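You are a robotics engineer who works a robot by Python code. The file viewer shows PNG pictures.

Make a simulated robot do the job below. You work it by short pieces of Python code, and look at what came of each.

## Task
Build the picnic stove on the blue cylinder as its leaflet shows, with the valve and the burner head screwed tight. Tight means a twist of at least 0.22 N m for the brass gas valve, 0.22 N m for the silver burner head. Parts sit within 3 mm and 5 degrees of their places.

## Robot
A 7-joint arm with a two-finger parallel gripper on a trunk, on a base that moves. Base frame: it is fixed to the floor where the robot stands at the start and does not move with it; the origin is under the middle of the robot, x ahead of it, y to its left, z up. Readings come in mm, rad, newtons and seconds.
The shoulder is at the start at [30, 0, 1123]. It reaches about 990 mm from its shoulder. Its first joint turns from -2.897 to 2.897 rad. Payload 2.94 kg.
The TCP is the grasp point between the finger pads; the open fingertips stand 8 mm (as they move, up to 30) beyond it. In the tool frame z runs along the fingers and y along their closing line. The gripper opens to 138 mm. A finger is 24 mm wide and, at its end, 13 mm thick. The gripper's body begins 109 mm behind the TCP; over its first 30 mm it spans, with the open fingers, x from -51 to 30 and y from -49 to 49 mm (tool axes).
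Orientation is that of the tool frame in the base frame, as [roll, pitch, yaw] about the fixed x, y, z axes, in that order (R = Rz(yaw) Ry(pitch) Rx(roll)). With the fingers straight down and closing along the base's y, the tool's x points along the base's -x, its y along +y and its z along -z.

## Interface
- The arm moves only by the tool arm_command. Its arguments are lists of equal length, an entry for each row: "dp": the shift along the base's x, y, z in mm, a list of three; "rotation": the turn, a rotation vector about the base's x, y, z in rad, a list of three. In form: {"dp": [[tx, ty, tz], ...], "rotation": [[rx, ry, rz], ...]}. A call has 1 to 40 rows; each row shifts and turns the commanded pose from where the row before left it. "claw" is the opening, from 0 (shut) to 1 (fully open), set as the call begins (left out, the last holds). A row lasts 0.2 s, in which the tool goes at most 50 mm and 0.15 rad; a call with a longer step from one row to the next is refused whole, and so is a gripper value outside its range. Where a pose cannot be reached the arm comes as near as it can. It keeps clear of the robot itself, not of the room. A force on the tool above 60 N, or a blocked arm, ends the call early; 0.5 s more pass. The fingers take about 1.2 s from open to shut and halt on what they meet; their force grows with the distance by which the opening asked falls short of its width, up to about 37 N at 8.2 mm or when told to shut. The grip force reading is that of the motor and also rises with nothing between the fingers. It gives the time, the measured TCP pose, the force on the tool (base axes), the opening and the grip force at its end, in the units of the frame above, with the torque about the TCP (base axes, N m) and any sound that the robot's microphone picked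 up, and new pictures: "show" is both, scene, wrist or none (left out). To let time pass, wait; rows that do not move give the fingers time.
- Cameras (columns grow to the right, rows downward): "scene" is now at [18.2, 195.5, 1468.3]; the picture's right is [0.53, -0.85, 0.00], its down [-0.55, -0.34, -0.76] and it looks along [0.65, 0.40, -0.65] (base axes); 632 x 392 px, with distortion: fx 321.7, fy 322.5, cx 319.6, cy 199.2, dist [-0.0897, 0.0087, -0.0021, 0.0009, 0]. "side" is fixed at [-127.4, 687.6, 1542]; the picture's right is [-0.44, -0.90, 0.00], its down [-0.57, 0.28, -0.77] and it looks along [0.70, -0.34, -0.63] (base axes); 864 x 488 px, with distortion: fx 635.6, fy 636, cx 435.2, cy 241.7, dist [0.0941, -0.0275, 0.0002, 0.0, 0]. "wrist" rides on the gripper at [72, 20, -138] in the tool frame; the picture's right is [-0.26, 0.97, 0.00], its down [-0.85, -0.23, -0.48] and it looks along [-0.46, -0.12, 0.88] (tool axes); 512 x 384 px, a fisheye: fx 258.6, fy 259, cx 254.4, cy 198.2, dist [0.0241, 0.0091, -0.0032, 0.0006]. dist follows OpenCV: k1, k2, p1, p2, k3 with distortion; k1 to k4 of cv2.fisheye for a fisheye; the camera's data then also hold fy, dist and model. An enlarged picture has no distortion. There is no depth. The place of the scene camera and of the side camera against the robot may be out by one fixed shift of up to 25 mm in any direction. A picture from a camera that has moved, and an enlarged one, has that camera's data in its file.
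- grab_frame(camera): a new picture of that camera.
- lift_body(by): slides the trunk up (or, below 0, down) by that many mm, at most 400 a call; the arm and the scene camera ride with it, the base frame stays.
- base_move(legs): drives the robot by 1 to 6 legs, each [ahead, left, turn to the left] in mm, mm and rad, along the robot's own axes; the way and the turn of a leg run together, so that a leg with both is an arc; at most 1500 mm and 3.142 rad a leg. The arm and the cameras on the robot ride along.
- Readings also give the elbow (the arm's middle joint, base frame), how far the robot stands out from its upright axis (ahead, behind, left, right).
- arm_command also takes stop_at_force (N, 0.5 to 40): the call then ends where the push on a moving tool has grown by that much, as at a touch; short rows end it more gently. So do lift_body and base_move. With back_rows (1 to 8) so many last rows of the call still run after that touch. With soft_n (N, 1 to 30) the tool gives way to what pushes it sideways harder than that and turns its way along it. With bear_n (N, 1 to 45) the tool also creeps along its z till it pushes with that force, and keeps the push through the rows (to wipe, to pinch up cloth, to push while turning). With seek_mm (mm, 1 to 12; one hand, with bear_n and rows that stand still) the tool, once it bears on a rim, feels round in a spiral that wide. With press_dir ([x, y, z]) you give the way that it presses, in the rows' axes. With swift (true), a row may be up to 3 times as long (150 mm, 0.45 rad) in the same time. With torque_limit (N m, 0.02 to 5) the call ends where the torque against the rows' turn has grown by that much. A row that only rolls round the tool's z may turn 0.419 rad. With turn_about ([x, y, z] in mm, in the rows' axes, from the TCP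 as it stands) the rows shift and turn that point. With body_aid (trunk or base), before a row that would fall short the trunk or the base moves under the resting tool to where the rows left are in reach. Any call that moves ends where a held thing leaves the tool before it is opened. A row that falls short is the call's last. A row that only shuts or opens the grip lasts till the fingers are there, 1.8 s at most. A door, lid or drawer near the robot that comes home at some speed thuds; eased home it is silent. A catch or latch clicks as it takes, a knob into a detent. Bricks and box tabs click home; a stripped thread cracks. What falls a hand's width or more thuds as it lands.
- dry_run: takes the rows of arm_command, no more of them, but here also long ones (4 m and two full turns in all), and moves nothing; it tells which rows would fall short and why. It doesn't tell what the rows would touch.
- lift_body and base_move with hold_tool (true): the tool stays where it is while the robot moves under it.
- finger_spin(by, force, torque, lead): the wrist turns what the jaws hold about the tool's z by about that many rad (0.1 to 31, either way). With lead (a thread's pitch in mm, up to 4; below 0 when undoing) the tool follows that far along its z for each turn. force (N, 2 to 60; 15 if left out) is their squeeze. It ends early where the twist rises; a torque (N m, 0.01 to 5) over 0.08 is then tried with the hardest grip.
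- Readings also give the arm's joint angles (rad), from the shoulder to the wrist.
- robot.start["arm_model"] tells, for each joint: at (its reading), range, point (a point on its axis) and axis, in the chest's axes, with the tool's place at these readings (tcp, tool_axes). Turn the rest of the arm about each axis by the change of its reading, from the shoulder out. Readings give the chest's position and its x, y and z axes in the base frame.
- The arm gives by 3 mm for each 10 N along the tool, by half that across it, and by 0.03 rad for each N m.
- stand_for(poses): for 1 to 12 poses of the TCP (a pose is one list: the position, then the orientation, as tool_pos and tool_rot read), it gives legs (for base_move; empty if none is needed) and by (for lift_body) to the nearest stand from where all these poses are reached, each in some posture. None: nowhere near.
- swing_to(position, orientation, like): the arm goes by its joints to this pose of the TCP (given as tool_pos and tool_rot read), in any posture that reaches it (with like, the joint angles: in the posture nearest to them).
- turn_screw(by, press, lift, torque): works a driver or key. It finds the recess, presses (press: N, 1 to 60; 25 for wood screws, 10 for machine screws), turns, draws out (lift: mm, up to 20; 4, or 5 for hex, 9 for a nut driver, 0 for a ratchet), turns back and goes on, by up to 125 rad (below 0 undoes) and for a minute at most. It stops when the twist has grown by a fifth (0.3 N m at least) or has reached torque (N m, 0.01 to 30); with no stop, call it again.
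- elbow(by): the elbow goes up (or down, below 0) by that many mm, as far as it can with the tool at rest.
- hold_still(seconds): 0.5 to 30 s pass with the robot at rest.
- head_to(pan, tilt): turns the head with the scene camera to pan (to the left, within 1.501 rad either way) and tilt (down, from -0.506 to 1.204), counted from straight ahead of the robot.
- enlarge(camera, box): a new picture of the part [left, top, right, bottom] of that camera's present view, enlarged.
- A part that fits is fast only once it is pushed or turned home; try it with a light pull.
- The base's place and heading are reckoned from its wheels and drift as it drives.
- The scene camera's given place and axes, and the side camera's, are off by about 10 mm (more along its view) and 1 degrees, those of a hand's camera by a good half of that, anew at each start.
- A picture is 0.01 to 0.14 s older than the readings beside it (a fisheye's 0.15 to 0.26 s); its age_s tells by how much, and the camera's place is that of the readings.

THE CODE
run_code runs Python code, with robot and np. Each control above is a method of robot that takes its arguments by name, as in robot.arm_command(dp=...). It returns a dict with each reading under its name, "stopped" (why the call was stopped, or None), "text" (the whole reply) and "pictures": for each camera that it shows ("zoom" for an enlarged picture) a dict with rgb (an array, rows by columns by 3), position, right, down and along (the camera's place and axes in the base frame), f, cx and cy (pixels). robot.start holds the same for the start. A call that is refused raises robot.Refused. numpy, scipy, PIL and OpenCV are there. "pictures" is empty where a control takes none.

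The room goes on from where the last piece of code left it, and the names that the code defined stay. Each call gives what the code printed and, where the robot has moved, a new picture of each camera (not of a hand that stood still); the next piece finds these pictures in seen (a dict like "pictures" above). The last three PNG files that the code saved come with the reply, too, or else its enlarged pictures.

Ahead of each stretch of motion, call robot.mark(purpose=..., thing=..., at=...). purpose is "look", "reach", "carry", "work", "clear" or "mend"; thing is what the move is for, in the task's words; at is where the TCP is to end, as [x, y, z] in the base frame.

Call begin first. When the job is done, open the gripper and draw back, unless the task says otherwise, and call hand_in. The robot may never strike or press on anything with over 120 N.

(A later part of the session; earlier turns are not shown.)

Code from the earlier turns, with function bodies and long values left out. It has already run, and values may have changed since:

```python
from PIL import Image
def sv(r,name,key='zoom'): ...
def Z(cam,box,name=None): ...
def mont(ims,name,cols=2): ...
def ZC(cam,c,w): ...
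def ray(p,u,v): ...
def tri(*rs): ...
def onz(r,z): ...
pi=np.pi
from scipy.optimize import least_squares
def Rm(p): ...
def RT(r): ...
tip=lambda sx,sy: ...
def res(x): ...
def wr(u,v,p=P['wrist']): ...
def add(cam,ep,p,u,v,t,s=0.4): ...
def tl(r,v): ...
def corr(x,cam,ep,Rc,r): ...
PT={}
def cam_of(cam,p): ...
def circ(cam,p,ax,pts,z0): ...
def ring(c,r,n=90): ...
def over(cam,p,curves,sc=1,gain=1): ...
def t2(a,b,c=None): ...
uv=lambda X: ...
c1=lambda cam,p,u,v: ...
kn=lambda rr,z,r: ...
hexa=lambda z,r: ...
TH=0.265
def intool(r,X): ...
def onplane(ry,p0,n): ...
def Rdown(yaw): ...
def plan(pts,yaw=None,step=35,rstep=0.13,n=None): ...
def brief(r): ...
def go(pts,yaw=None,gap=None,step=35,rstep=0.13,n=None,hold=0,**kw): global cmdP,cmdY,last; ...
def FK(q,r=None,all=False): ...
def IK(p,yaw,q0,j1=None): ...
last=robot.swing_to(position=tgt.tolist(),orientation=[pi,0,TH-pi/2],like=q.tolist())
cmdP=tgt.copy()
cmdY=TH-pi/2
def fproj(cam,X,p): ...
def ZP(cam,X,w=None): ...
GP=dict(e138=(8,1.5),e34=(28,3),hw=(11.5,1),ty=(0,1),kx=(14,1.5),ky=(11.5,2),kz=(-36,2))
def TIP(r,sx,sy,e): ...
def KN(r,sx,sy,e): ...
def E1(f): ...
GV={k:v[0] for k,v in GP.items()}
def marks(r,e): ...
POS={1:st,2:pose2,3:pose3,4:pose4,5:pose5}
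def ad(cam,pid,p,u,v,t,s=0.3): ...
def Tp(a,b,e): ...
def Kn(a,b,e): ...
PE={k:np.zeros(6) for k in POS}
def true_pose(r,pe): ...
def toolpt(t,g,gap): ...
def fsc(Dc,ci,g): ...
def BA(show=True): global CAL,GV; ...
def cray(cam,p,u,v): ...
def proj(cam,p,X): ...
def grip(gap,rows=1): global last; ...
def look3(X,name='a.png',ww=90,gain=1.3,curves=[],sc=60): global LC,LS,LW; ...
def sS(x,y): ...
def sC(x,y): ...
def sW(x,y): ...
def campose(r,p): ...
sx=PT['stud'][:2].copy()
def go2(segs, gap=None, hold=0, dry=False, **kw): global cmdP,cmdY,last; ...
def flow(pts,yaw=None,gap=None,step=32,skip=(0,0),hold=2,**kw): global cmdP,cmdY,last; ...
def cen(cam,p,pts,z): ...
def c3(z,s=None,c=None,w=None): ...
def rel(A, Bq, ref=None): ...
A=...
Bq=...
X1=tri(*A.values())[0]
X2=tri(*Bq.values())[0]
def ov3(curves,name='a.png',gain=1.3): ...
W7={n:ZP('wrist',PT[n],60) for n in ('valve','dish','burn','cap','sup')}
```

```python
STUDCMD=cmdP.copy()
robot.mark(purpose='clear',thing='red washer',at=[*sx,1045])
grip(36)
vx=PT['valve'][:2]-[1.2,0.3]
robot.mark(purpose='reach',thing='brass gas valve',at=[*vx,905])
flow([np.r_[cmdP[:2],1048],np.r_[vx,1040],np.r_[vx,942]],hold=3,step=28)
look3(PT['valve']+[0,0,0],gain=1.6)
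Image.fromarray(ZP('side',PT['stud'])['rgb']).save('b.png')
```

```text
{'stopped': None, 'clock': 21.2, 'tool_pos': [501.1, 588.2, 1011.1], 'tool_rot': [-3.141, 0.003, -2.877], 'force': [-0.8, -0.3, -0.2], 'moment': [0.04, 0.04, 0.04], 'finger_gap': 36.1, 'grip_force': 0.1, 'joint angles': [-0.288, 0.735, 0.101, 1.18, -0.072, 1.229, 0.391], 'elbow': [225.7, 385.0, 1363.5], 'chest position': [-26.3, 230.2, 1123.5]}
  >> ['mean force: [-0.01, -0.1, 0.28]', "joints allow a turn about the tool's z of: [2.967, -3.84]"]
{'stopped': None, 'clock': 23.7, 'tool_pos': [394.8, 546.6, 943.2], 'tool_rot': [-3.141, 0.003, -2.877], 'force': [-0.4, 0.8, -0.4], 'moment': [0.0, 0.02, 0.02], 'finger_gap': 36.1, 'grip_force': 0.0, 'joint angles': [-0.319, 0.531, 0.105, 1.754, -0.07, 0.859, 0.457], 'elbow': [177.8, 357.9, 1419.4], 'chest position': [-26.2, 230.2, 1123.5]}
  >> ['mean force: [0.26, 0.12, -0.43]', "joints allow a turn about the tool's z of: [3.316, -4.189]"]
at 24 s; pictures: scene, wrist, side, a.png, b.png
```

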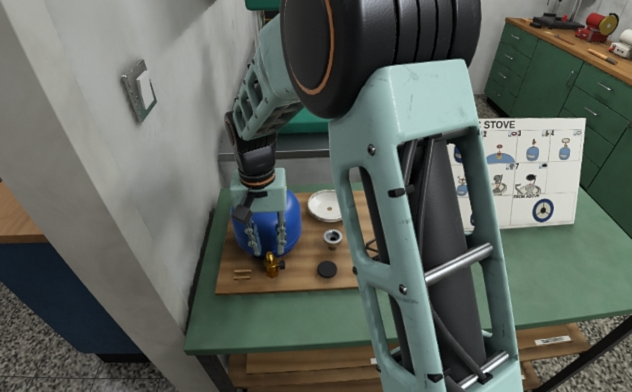

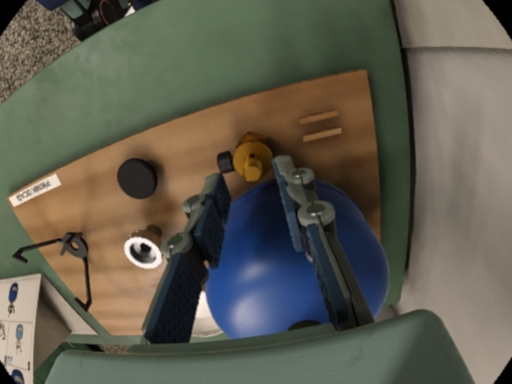

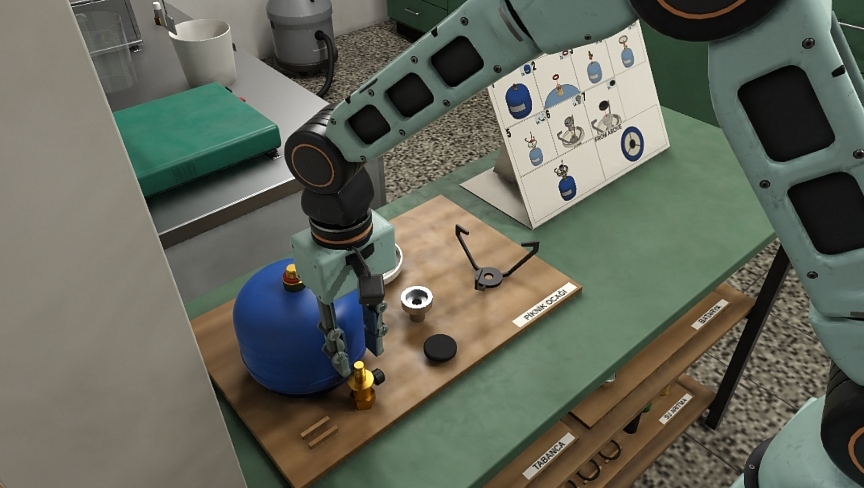

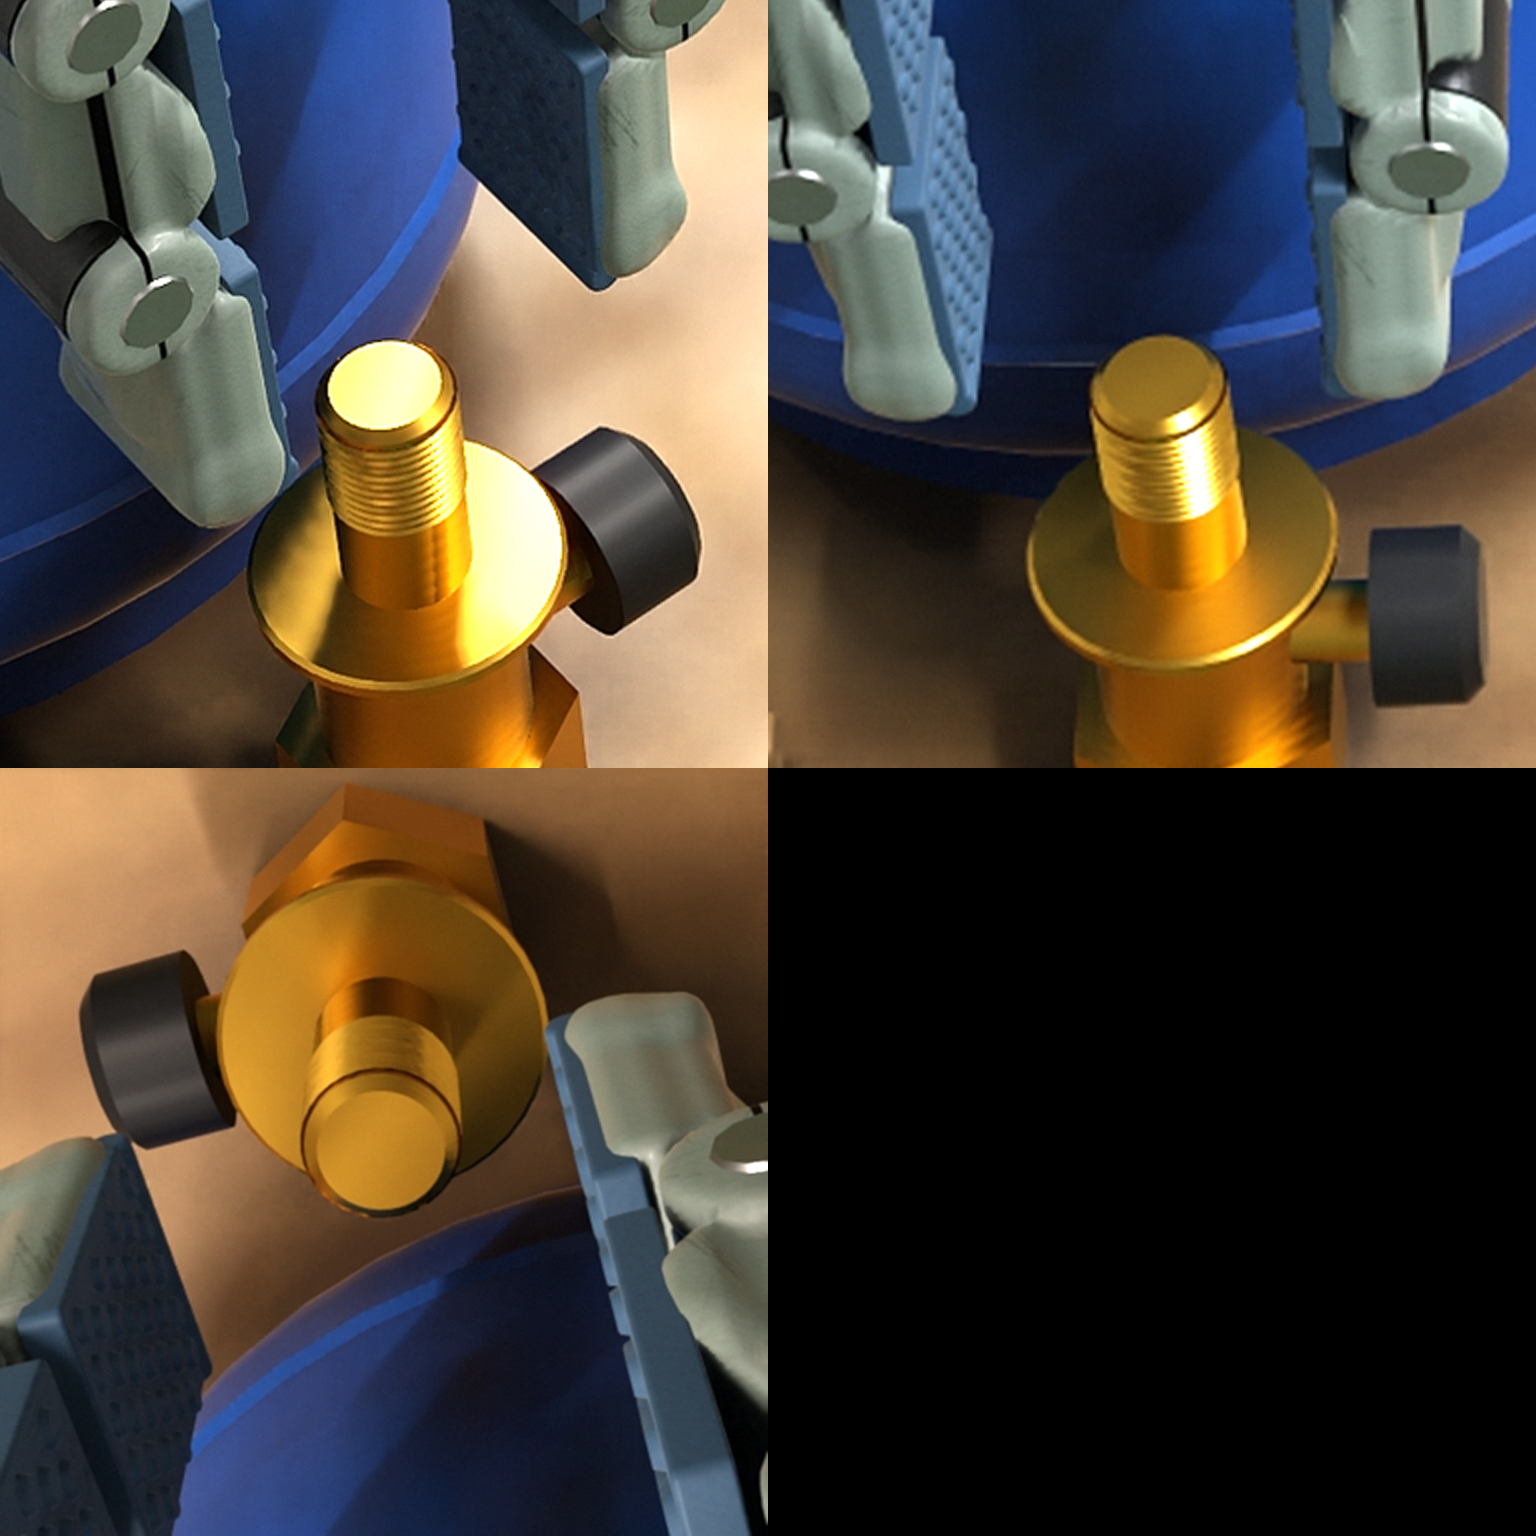

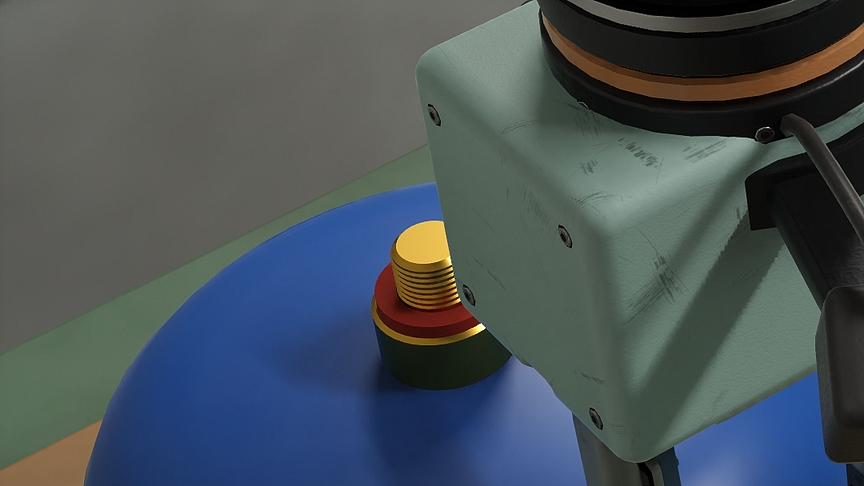

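```python
POS[8]=campose(last,LW)
ad('side',8,LS,*sS(158,313),Kn(1,1,'e34'));ad('side',8,LS,*sS(597,289),Tp(1,-1,'e34'),.6);ad('side',8,LS,*sS(458,161),Tp(-1,-1,'e34'),.6);ad('scene',8,LC,*sC(799,198),Kn(1,1,'e34'));ad('scene',8,LC,*sC(1429,172),Kn(1,-1,'e34'))
ad('wrist',8,LW,*sW(381,1150),'valve',.15);ad('side',8,LS,*sS(385,385),'valve',.2);ad('scene',8,LC,*sC(1157,378),'valve',.2)
ad('wrist',8,LW,*sW(127,1134),Tp(1,-1,'e34'),.6);ad('wrist',8,LW,*sW(212,1371),Tp(-1,-1,'e34'),.6);ad('wrist',8,LW,*sW(547,1021),Tp(1,1,'e34'),.6)
def rep(k,names):
    T,R=true_pose(POS[k],PE[k]); print('true',T.round(2),'cmd',cmdP.round(2),'axis',R[:,2],{k:round(float(v),2) for k,v in GV.items()})
    for n in names: print(n,PT[n].round(2),'tool',(R.T@(PT[n]-T)).round(2),'world',(PT[n]-T).round(2))
BA(False);rep(8,['valve']);rep(7,['w7'])
A=c3(874,[(250,570),(565,545),(405,681),(290,640),(520,636),(480,443)],[(1030,555),(1335,520),(1170,664),(1070,632),(1290,615)],[(220,1040),(547,1040),(385,877),(270,923),(500,925)])
```

```text
true [395.69 547.47 942.37] cmd [394.21 547.92 942.  ] axis [ 0.0002 -0.0004 -1.    ] {'e138': 8.19, 'e34': 29.57, 'hw': 11.9, 'ty': 0.25, 'kx': 13.2, 'ky': 13.53, 'kz': -36.17, 'ky138': 13.19, 'kz138': -36.7, 'k0': 0.0, 'k1': 0.0, 'k2': 0.0, 'e27': 29.09}
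valve [395.25 548.17 902.46] tool [ 0.24  0.81 39.91] world [ -0.44   0.7  -39.91]
true [ 500.7   589.54 1031.62] cmd [394.21 547.92 942.  ] axis [ 0.0008 -0.     -1.    ] {'e138': 8.19, 'e34': 29.57, 'hw': 11.9, 'ty': 0.25, 'kx': 13.2, 'ky': 13.53, 'kz': -36.17, 'ky138': 13.19, 'kz138': -36.7, 'k0': 0.0, 'k1': 0.0, 'k2': 0.0, 'e27': 29.09}
w7 [ 501.11  589.55 1009.22] tool [-0.39 -0.09 22.4 ] world [  0.41   0.01 -22.4 ]
   side [395.71 547.73 874.  ] 16.47
   scene [395.76 548.5  874.  ] 16.71
   wrist [394.29 548.08 874.  ] 16.68
(array([393.9, 548. , 876.2]), [0.2, 0.4, 0.4])
at 24 s; pictures: none, as the robot has not moved
```

```python
go([cmdP+[-0.3,0.65,-12],cmdP+[-0.3,0.65,-36]],step=10,gap=24,stop_at_force=6)
grip(0,3)
look3(PT['valve']+[0,0,-22],gain=1.6,ww=100)
```

```text
{'stopped': None, 'clock': 25.6, 'tool_pos': [394.3, 547.9, 906.5], 'tool_rot': [-3.141, 0.001, -2.877], 'force': [0.1, 0.7, -0.7], 'moment': [0.03, 0.0, 0.01], 'finger_gap': 24.2, 'grip_force': 0.1, 'joint angles': [-0.325, 0.59, 0.098, 1.775, -0.077, 0.78, 0.464], 'elbow': [190.2, 369.4, 1404.7], 'chest position': [-26.2, 230.2, 1123.5]}
  >> ["joints allow a turn about the tool's z of: [3.316, -4.189]"]
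{'stopped': None, 'clock': 26.7, 'tool_pos': [394.3, 547.9, 906.3], 'tool_rot': [-3.141, 0.001, -2.877], 'force': [-0.6, -0.1, 0.6], 'moment': [0.01, 0.0, 0.02], 'finger_gap': 13.9, 'grip_force': 36.3, 'joint angles': [-0.325, 0.59, 0.098, 1.775, -0.077, 0.778, 0.464], 'elbow': [190.2, 369.4, 1404.7], 'chest position': [-26.2, 230.3, 1123.5]}
  >> ['mean force: [0.06, 0.18, 0.13]', "joints allow a turn about the tool's z of: [3.316, -4.189]"]
at 27 s; pictures: scene, wrist, side, a.png
```

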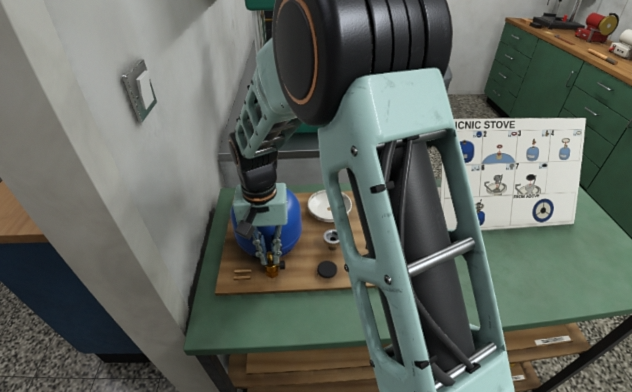

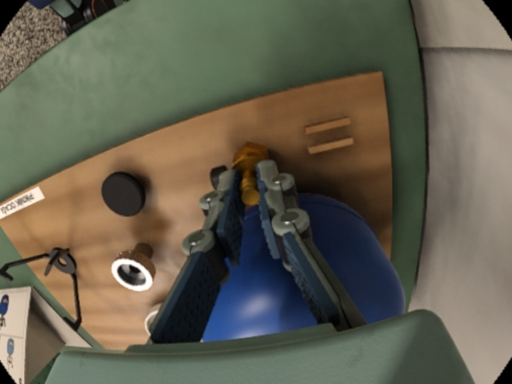

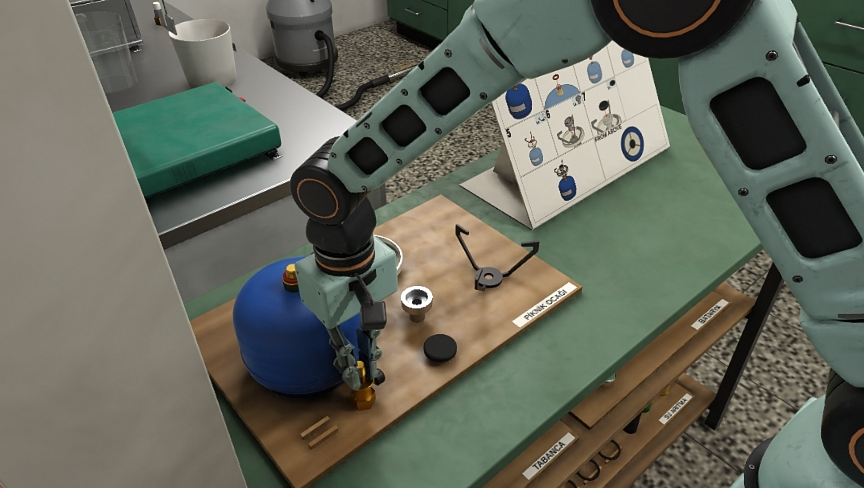

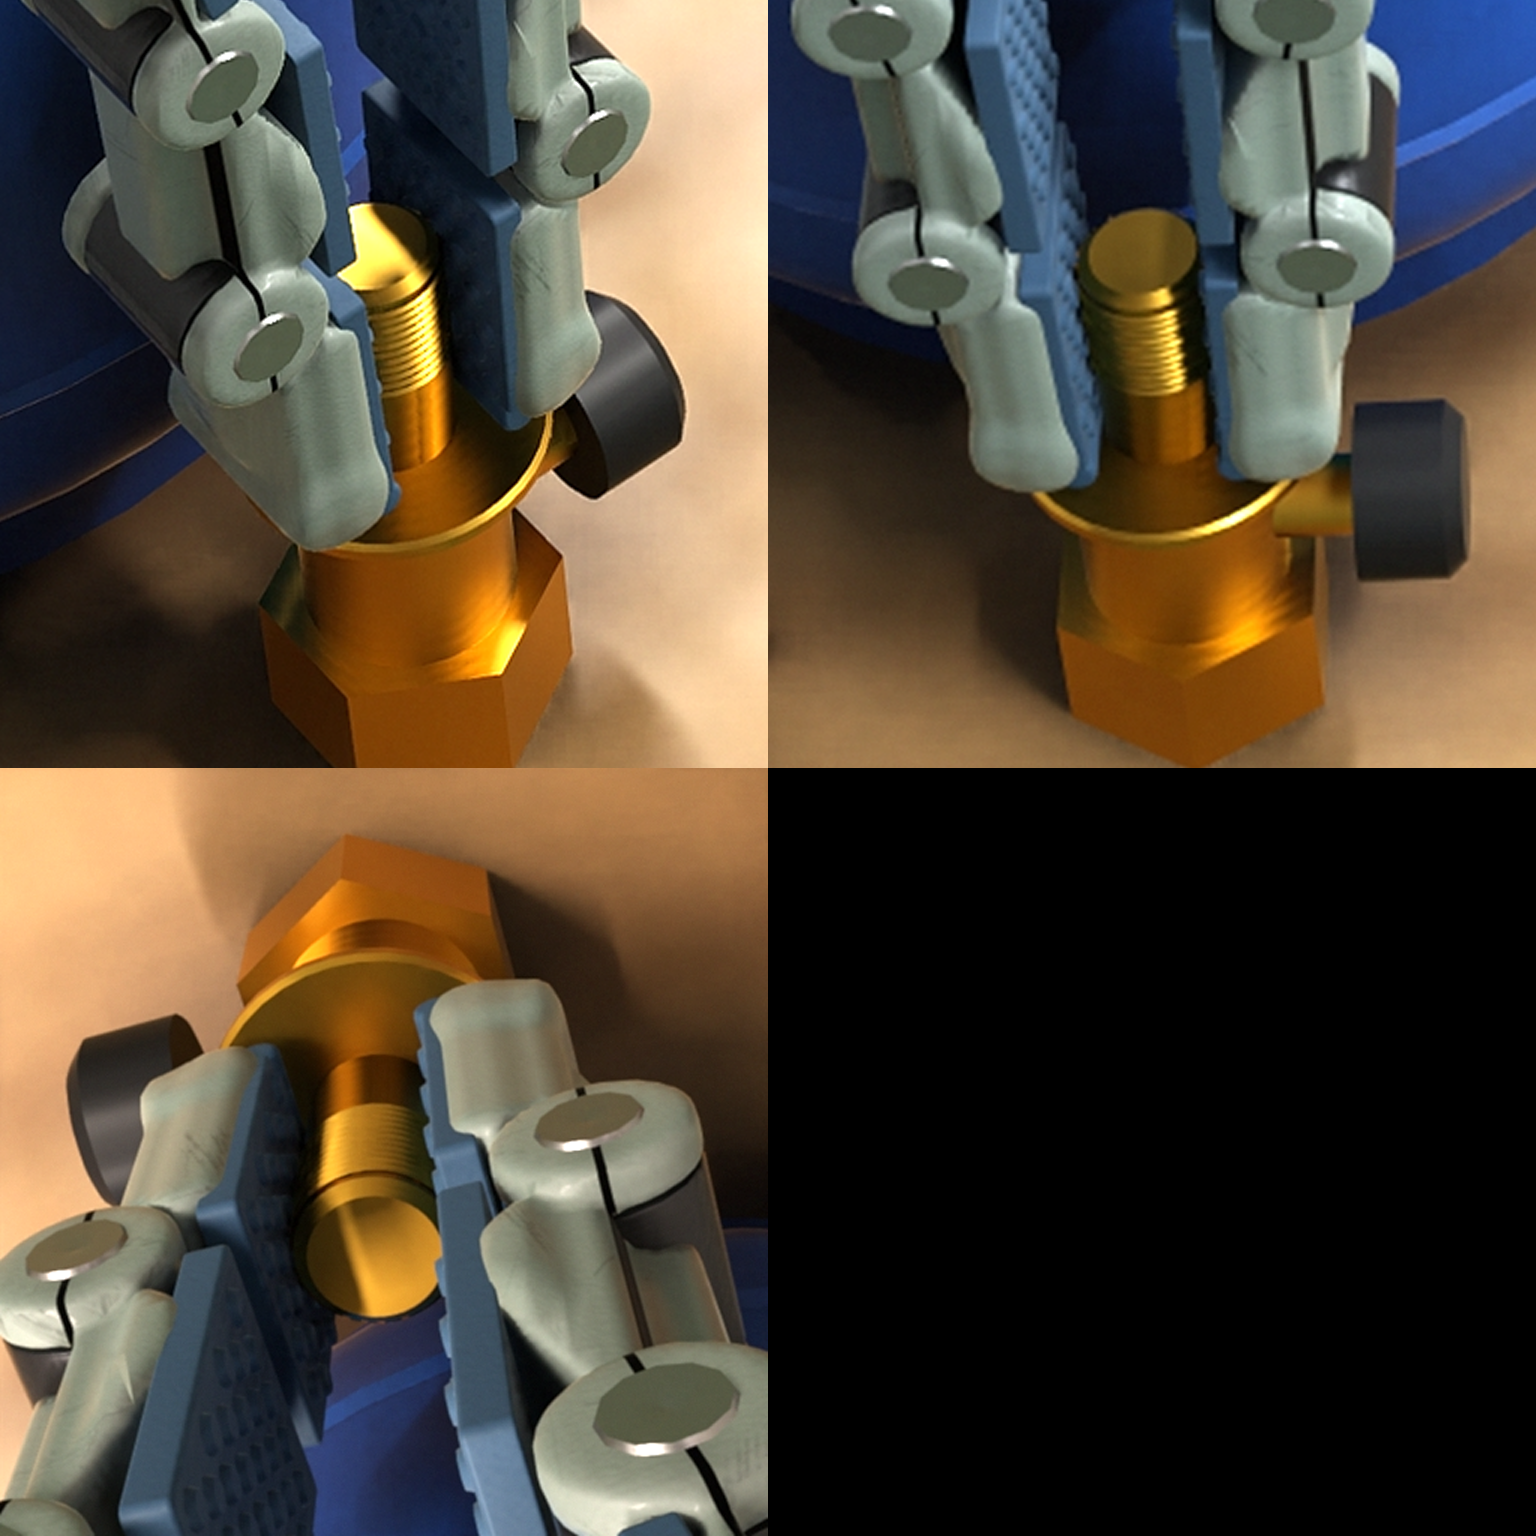

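```python
VG=(LS,LC,LW,last,cmdP.copy())
robot.mark(purpose='carry',thing='brass gas valve onto the stud of the blue cylinder',at=[*sx,1065])
t=STUDCMD[:2]+[0.4,0.2]
flow([np.r_[cmdP[:2],1098],np.r_[t,1095],np.r_[t,1075]],hold=3,step=30)
look3(PT['stud']+[0,0,15],gain=1.4,ww=100)
```

```text
{'stopped': None, 'clock': 29.6, 'tool_pos': [500.6, 588.0, 1076.7], 'tool_rot': [-3.141, 0.001, -2.877], 'force': [-0.1, 0.1, -0.9], 'moment': [0.02, 0.01, 0.03], 'finger_gap': 13.9, 'grip_force': 36.8, 'joint angles': [-0.295, 0.703, 0.096, 1.047, -0.063, 1.393, 0.382], 'elbow': [219.7, 377.8, 1375.4], 'chest position': [-26.1, 230.3, 1123.5]}
  >> ['mean force: [0.19, 0.04, -1.56]', "joints allow a turn about the tool's z of: [2.793, -3.665]"]
at 30 s; pictures: scene, wrist, side, a.png
```

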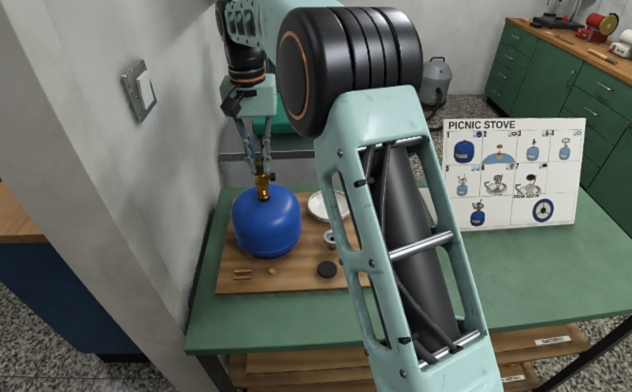

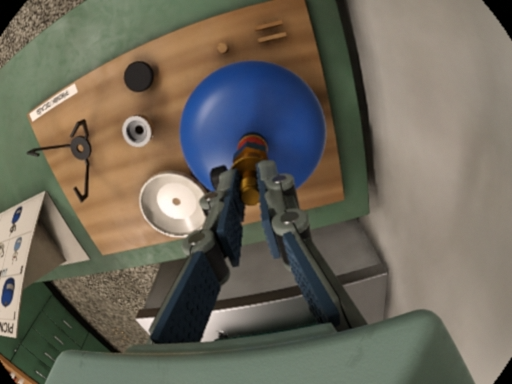

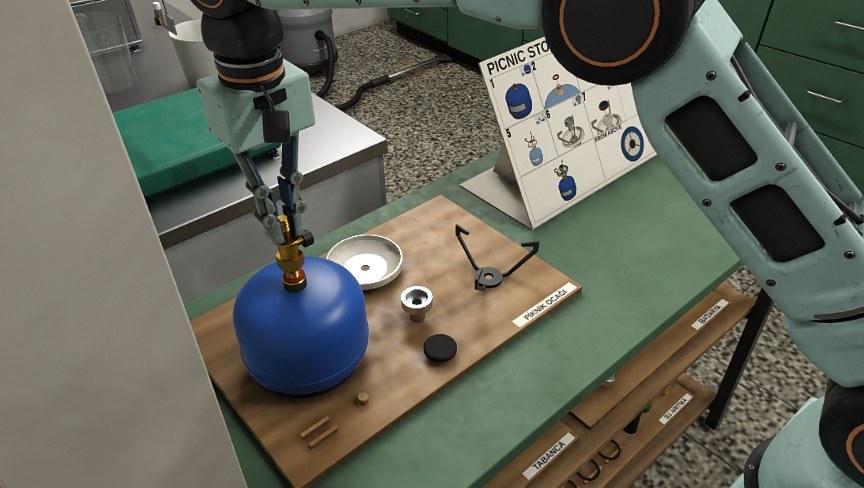

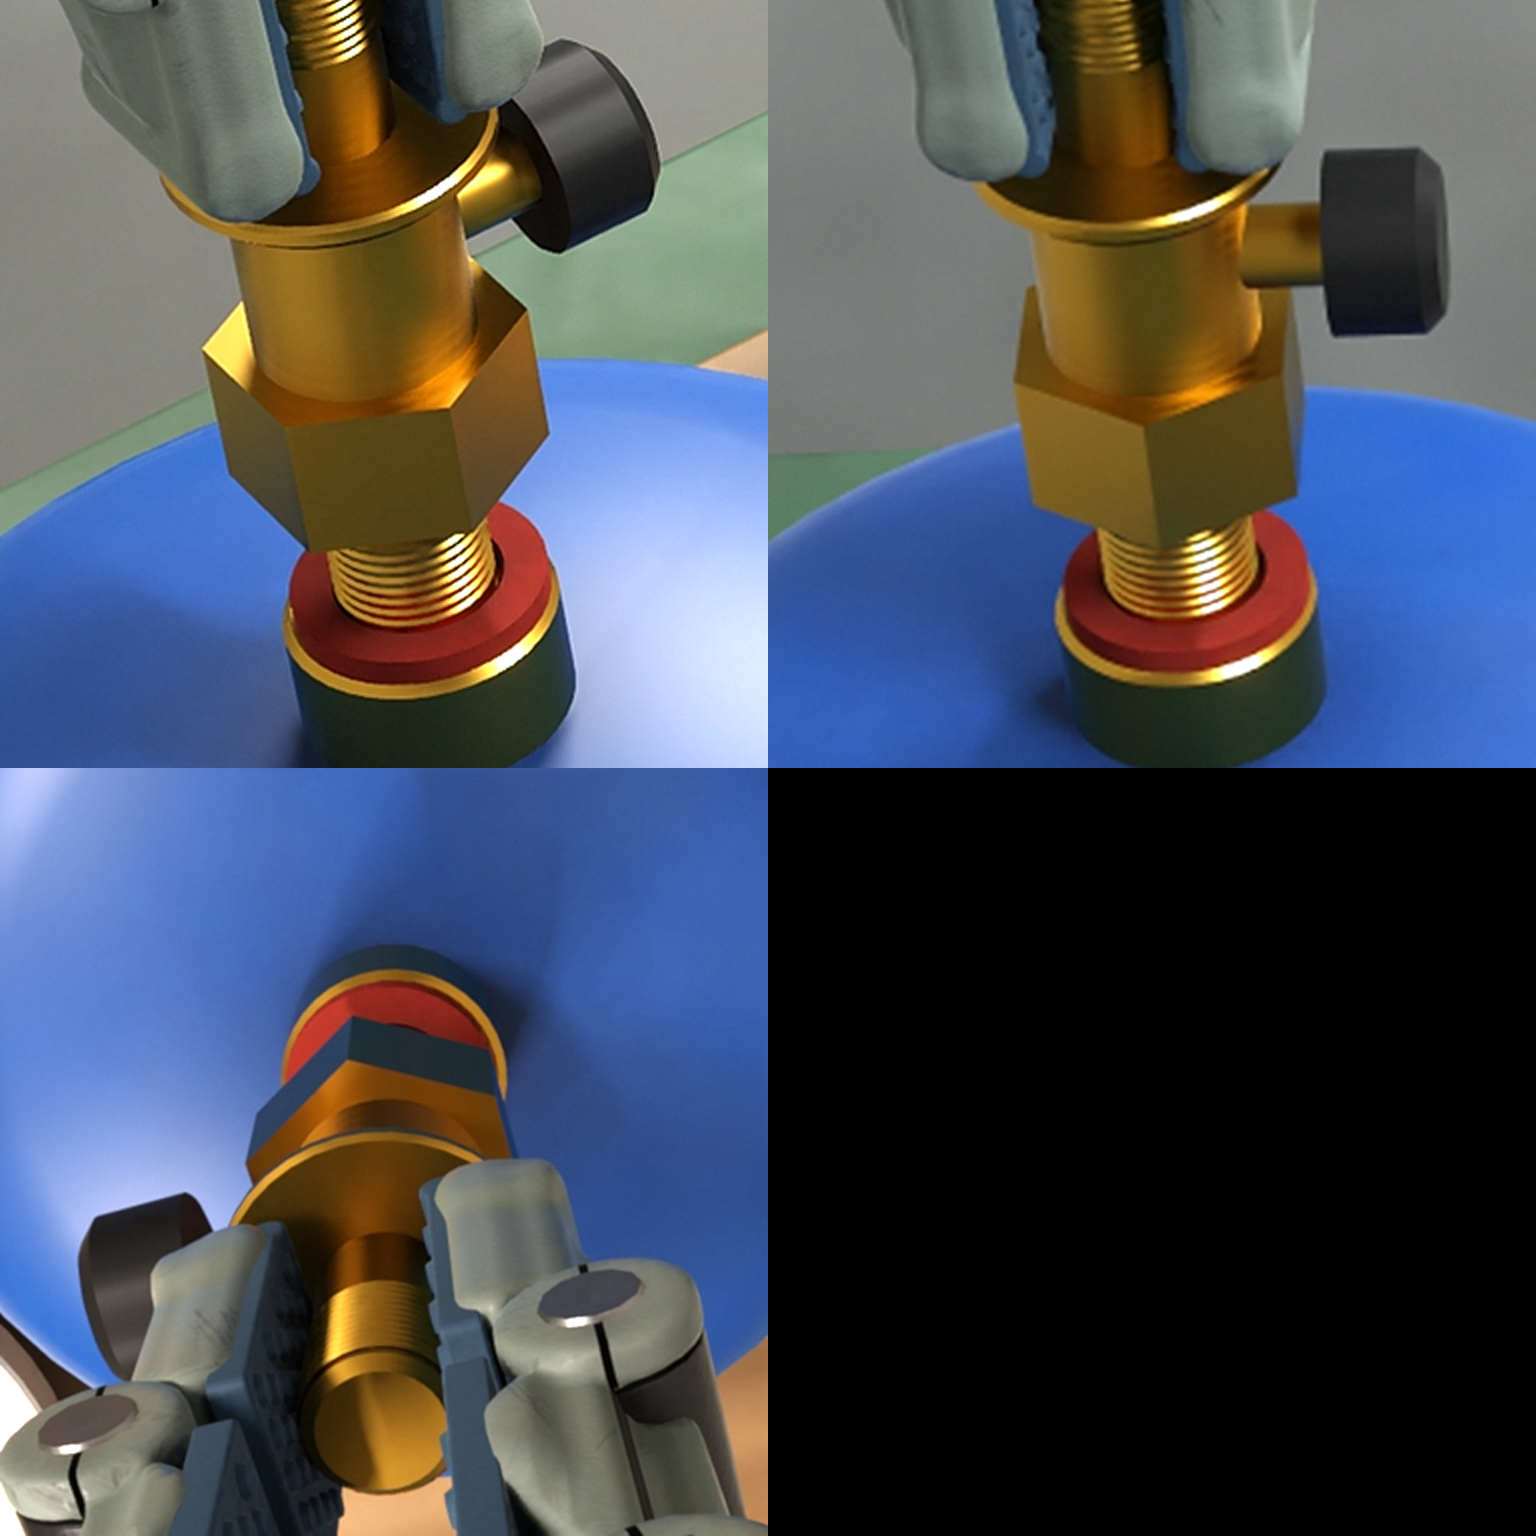

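```python
A=c3(1002,[(228,471),(307,551),(469,532),(549,433)],[(1031,500),(1158,548),(1297,495)],[(352,1016),(258,1113),(491,1049)])
A2=c3(1018,[(203,348),(286,428),(450,409),(528,309)],[(1014,382),(1143,427),(1283,376)],[(348,1060),(246,1165),(495,1095)])
Bq=c3(979.3,[(283,625),(561,585),(410,699),(320,679),(520,656)],[(1055,615),(1319,590),(1182,686),(1097,667),(1286,651)],[(283,1075),(395,969),(507,1080),(318,999),(474,1000)])
d=rel(A,Bq);d2=rel(A2,Bq)
print(campose(last,LW)['tool_pos'],cmdP, onz(cray('wrist',LW,*sW(381,1432)),1071.8))
```

```text
side [ 499.98  590.04 1002.  ] 16.43
   scene [ 499.89  588.54 1002.  ] 16.32
   wrist [ 501.52  590.25 1002.  ] 16.36
(array([502.4, 589.9, 999.8]), [0.2, 0.2, 0.4])
   side [ 500.62  589.73 1018.  ] 16.43
   scene [ 500.98  588.75 1018.  ] 16.58
   wrist [ 501.73  590.05 1018.  ] 16.36
(array([ 502.4,  589.7, 1016.6]), [0.2, 0.3, 0.4])
   side [501.28 589.64 979.3 ] 14.48
   scene [501.4  589.73 979.3 ] 14.58
   wrist [500.79 590.42 979.3 ] 14.4
(array([500.9, 589.9, 979.6]), [0.2, 0.4, 0.6])
rel [ 1.5  -0.03 20.25] [0.1, 0.2, 0.2]
rel [ 1.5  -0.24 37.03] [0.1, 0.1, 0.2]
[ 501.9399  589.7727 1075.7682] [ 500.3988  589.7673 1075.    ] [ 502.0902  589.4977 1071.8   ]
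at 30 s; pictures: none, as the robot has not moved
```

```python
XY=cmdP[:2]+[-1.0,0.0]
go([np.r_[XY,1072],np.r_[XY,1058]],step=1.5,stop_at_force=5)
look3(PT['stud']+[0,0,15],gain=1.4,ww=100);print(campose(last,LW)['tool_pos'])
```

```text
{'stopped': "stopped in row 11: the force on the tool changed by as much as was asked; the commanded pose now lies on the row's line, as far along as the tool got", 'clock': 32.3, 'tool_pos': [500.4, 589.4, 1066.2], 'tool_rot': [-3.141, 0.003, -2.877], 'force': [-0.5, -0.2, -0.8], 'moment': [0.04, -0.05, -0.02], 'finger_gap': 13.9, 'grip_force': 36.7, 'joint angles': [-0.297, 0.703, 0.094, 1.077, -0.063, 1.363, 0.384], 'elbow': [219.7, 377.8, 1375.4], 'chest position': [-26.1, 230.3, 1123.5]}
  >> ["joints allow a turn about the tool's z of: [2.967, -3.665]", "stopped in row 11: the force on the tool changed by as much as was asked; the commanded pose now lies on the row's line, as far along as the tool got"]
[ 501.1716  590.1268 1066.2308]
at 32 s; pictures: scene, wrist, side, a.png
```

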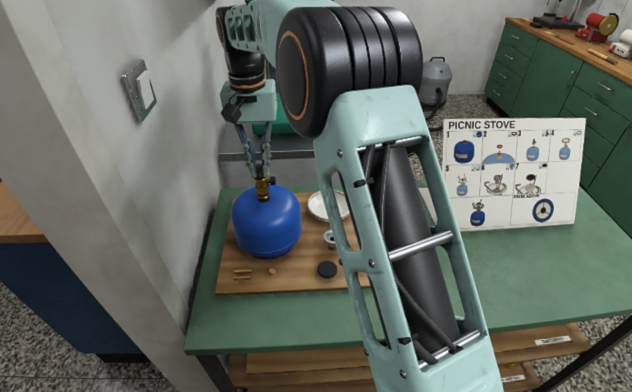

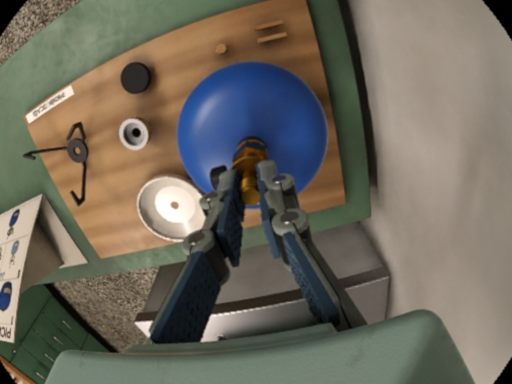

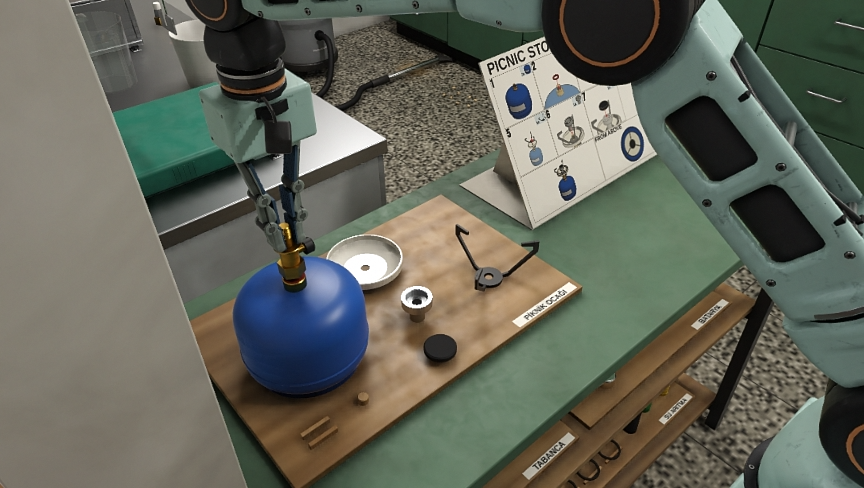

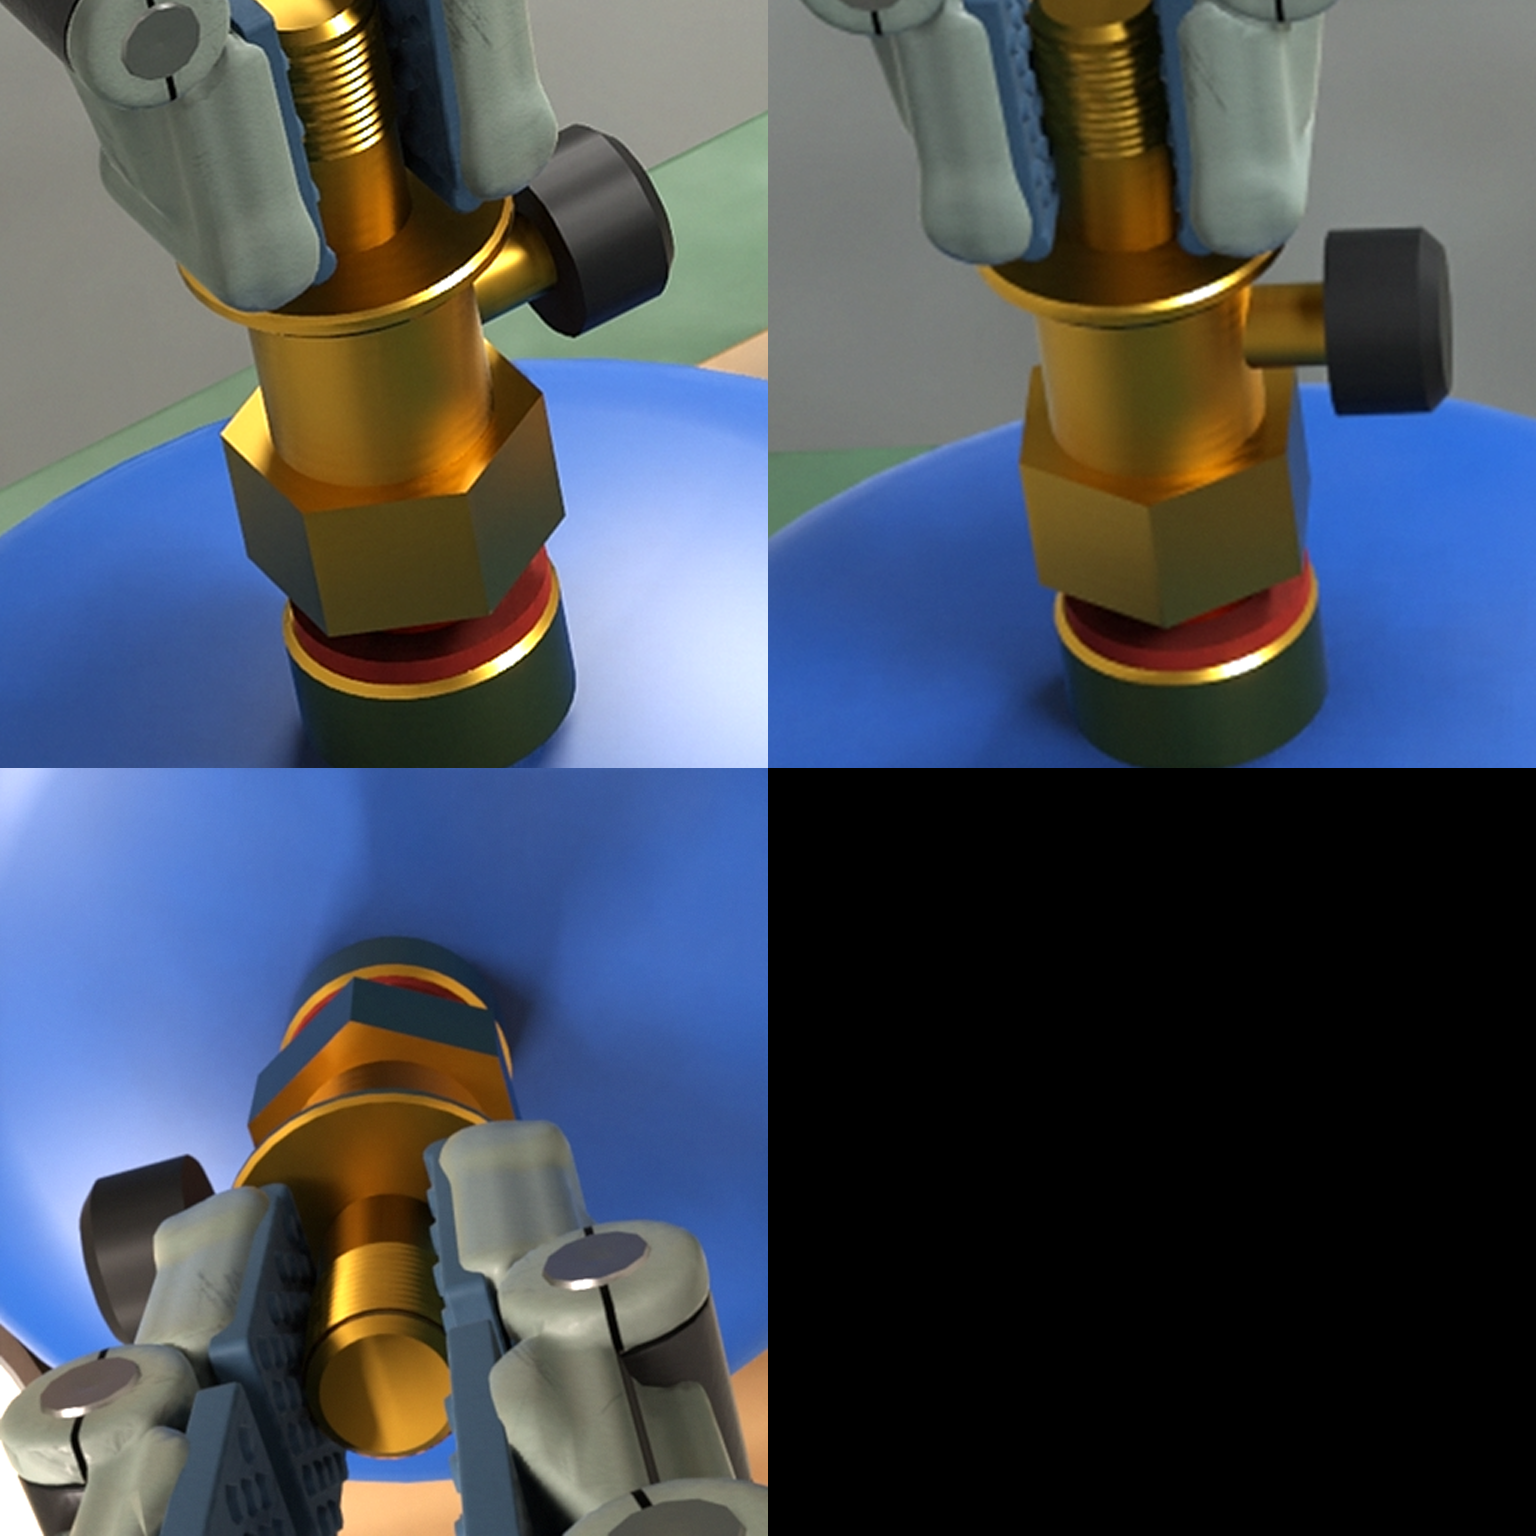

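```python
A=c3(990.3,[(246,556),(326,636),(487,615),(565,515)],[(1038,582),(1164,629),(1302,573)],[(355,977),(260,1074),(494,1011)])
robot.mark(purpose='work',thing='brass gas valve, screwed onto the cylinder',at=[*sx,1059])
last=robot.arm_command(dp=[[0,0,0]]*10,rotation=[[0,0,-0.35]]*8+[[0,0,0]]*2,bear_n=5,torque_limit=0.25);brief(last)
look3(PT['stud']+[0,0,15],gain=1.4,ww=100);print(campose(last,LW)['tool_pos'])
```

```text
side [500.08 590.03 990.3 ] 16.49
   scene [499.74 589.54 990.3 ] 16.14
   wrist [501.54 590.34 990.3 ] 16.48
(array([501.8, 590.2, 988.8]), [0.4, 0.3, 0.3])
{'stopped': None, 'clock': 34.6, 'tool_pos': [500.6, 590.2, 1064.8], 'tool_rot': [-3.138, -0.003, 0.606], 'force': [1.8, 1.6, 3.0], 'moment': [0.0, 0.02, -0.03], 'finger_gap': 13.9, 'grip_force': 36.5, 'joint angles': [-0.588, 0.737, -0.459, 1.082, 0.311, 1.382, 2.981], 'elbow': [190.7, 431.2, 1367.8], 'chest position': [-25.3, 231.0, 1123.5]}
  >> ['mean force: [1.74, 0.66, 2.72]', "joints allow a turn about the tool's z of: [0.175, -6.283]"]
[ 500.6068  589.9506 1064.9642]
at 35 s; pictures: scene, wrist, side, a.png
```

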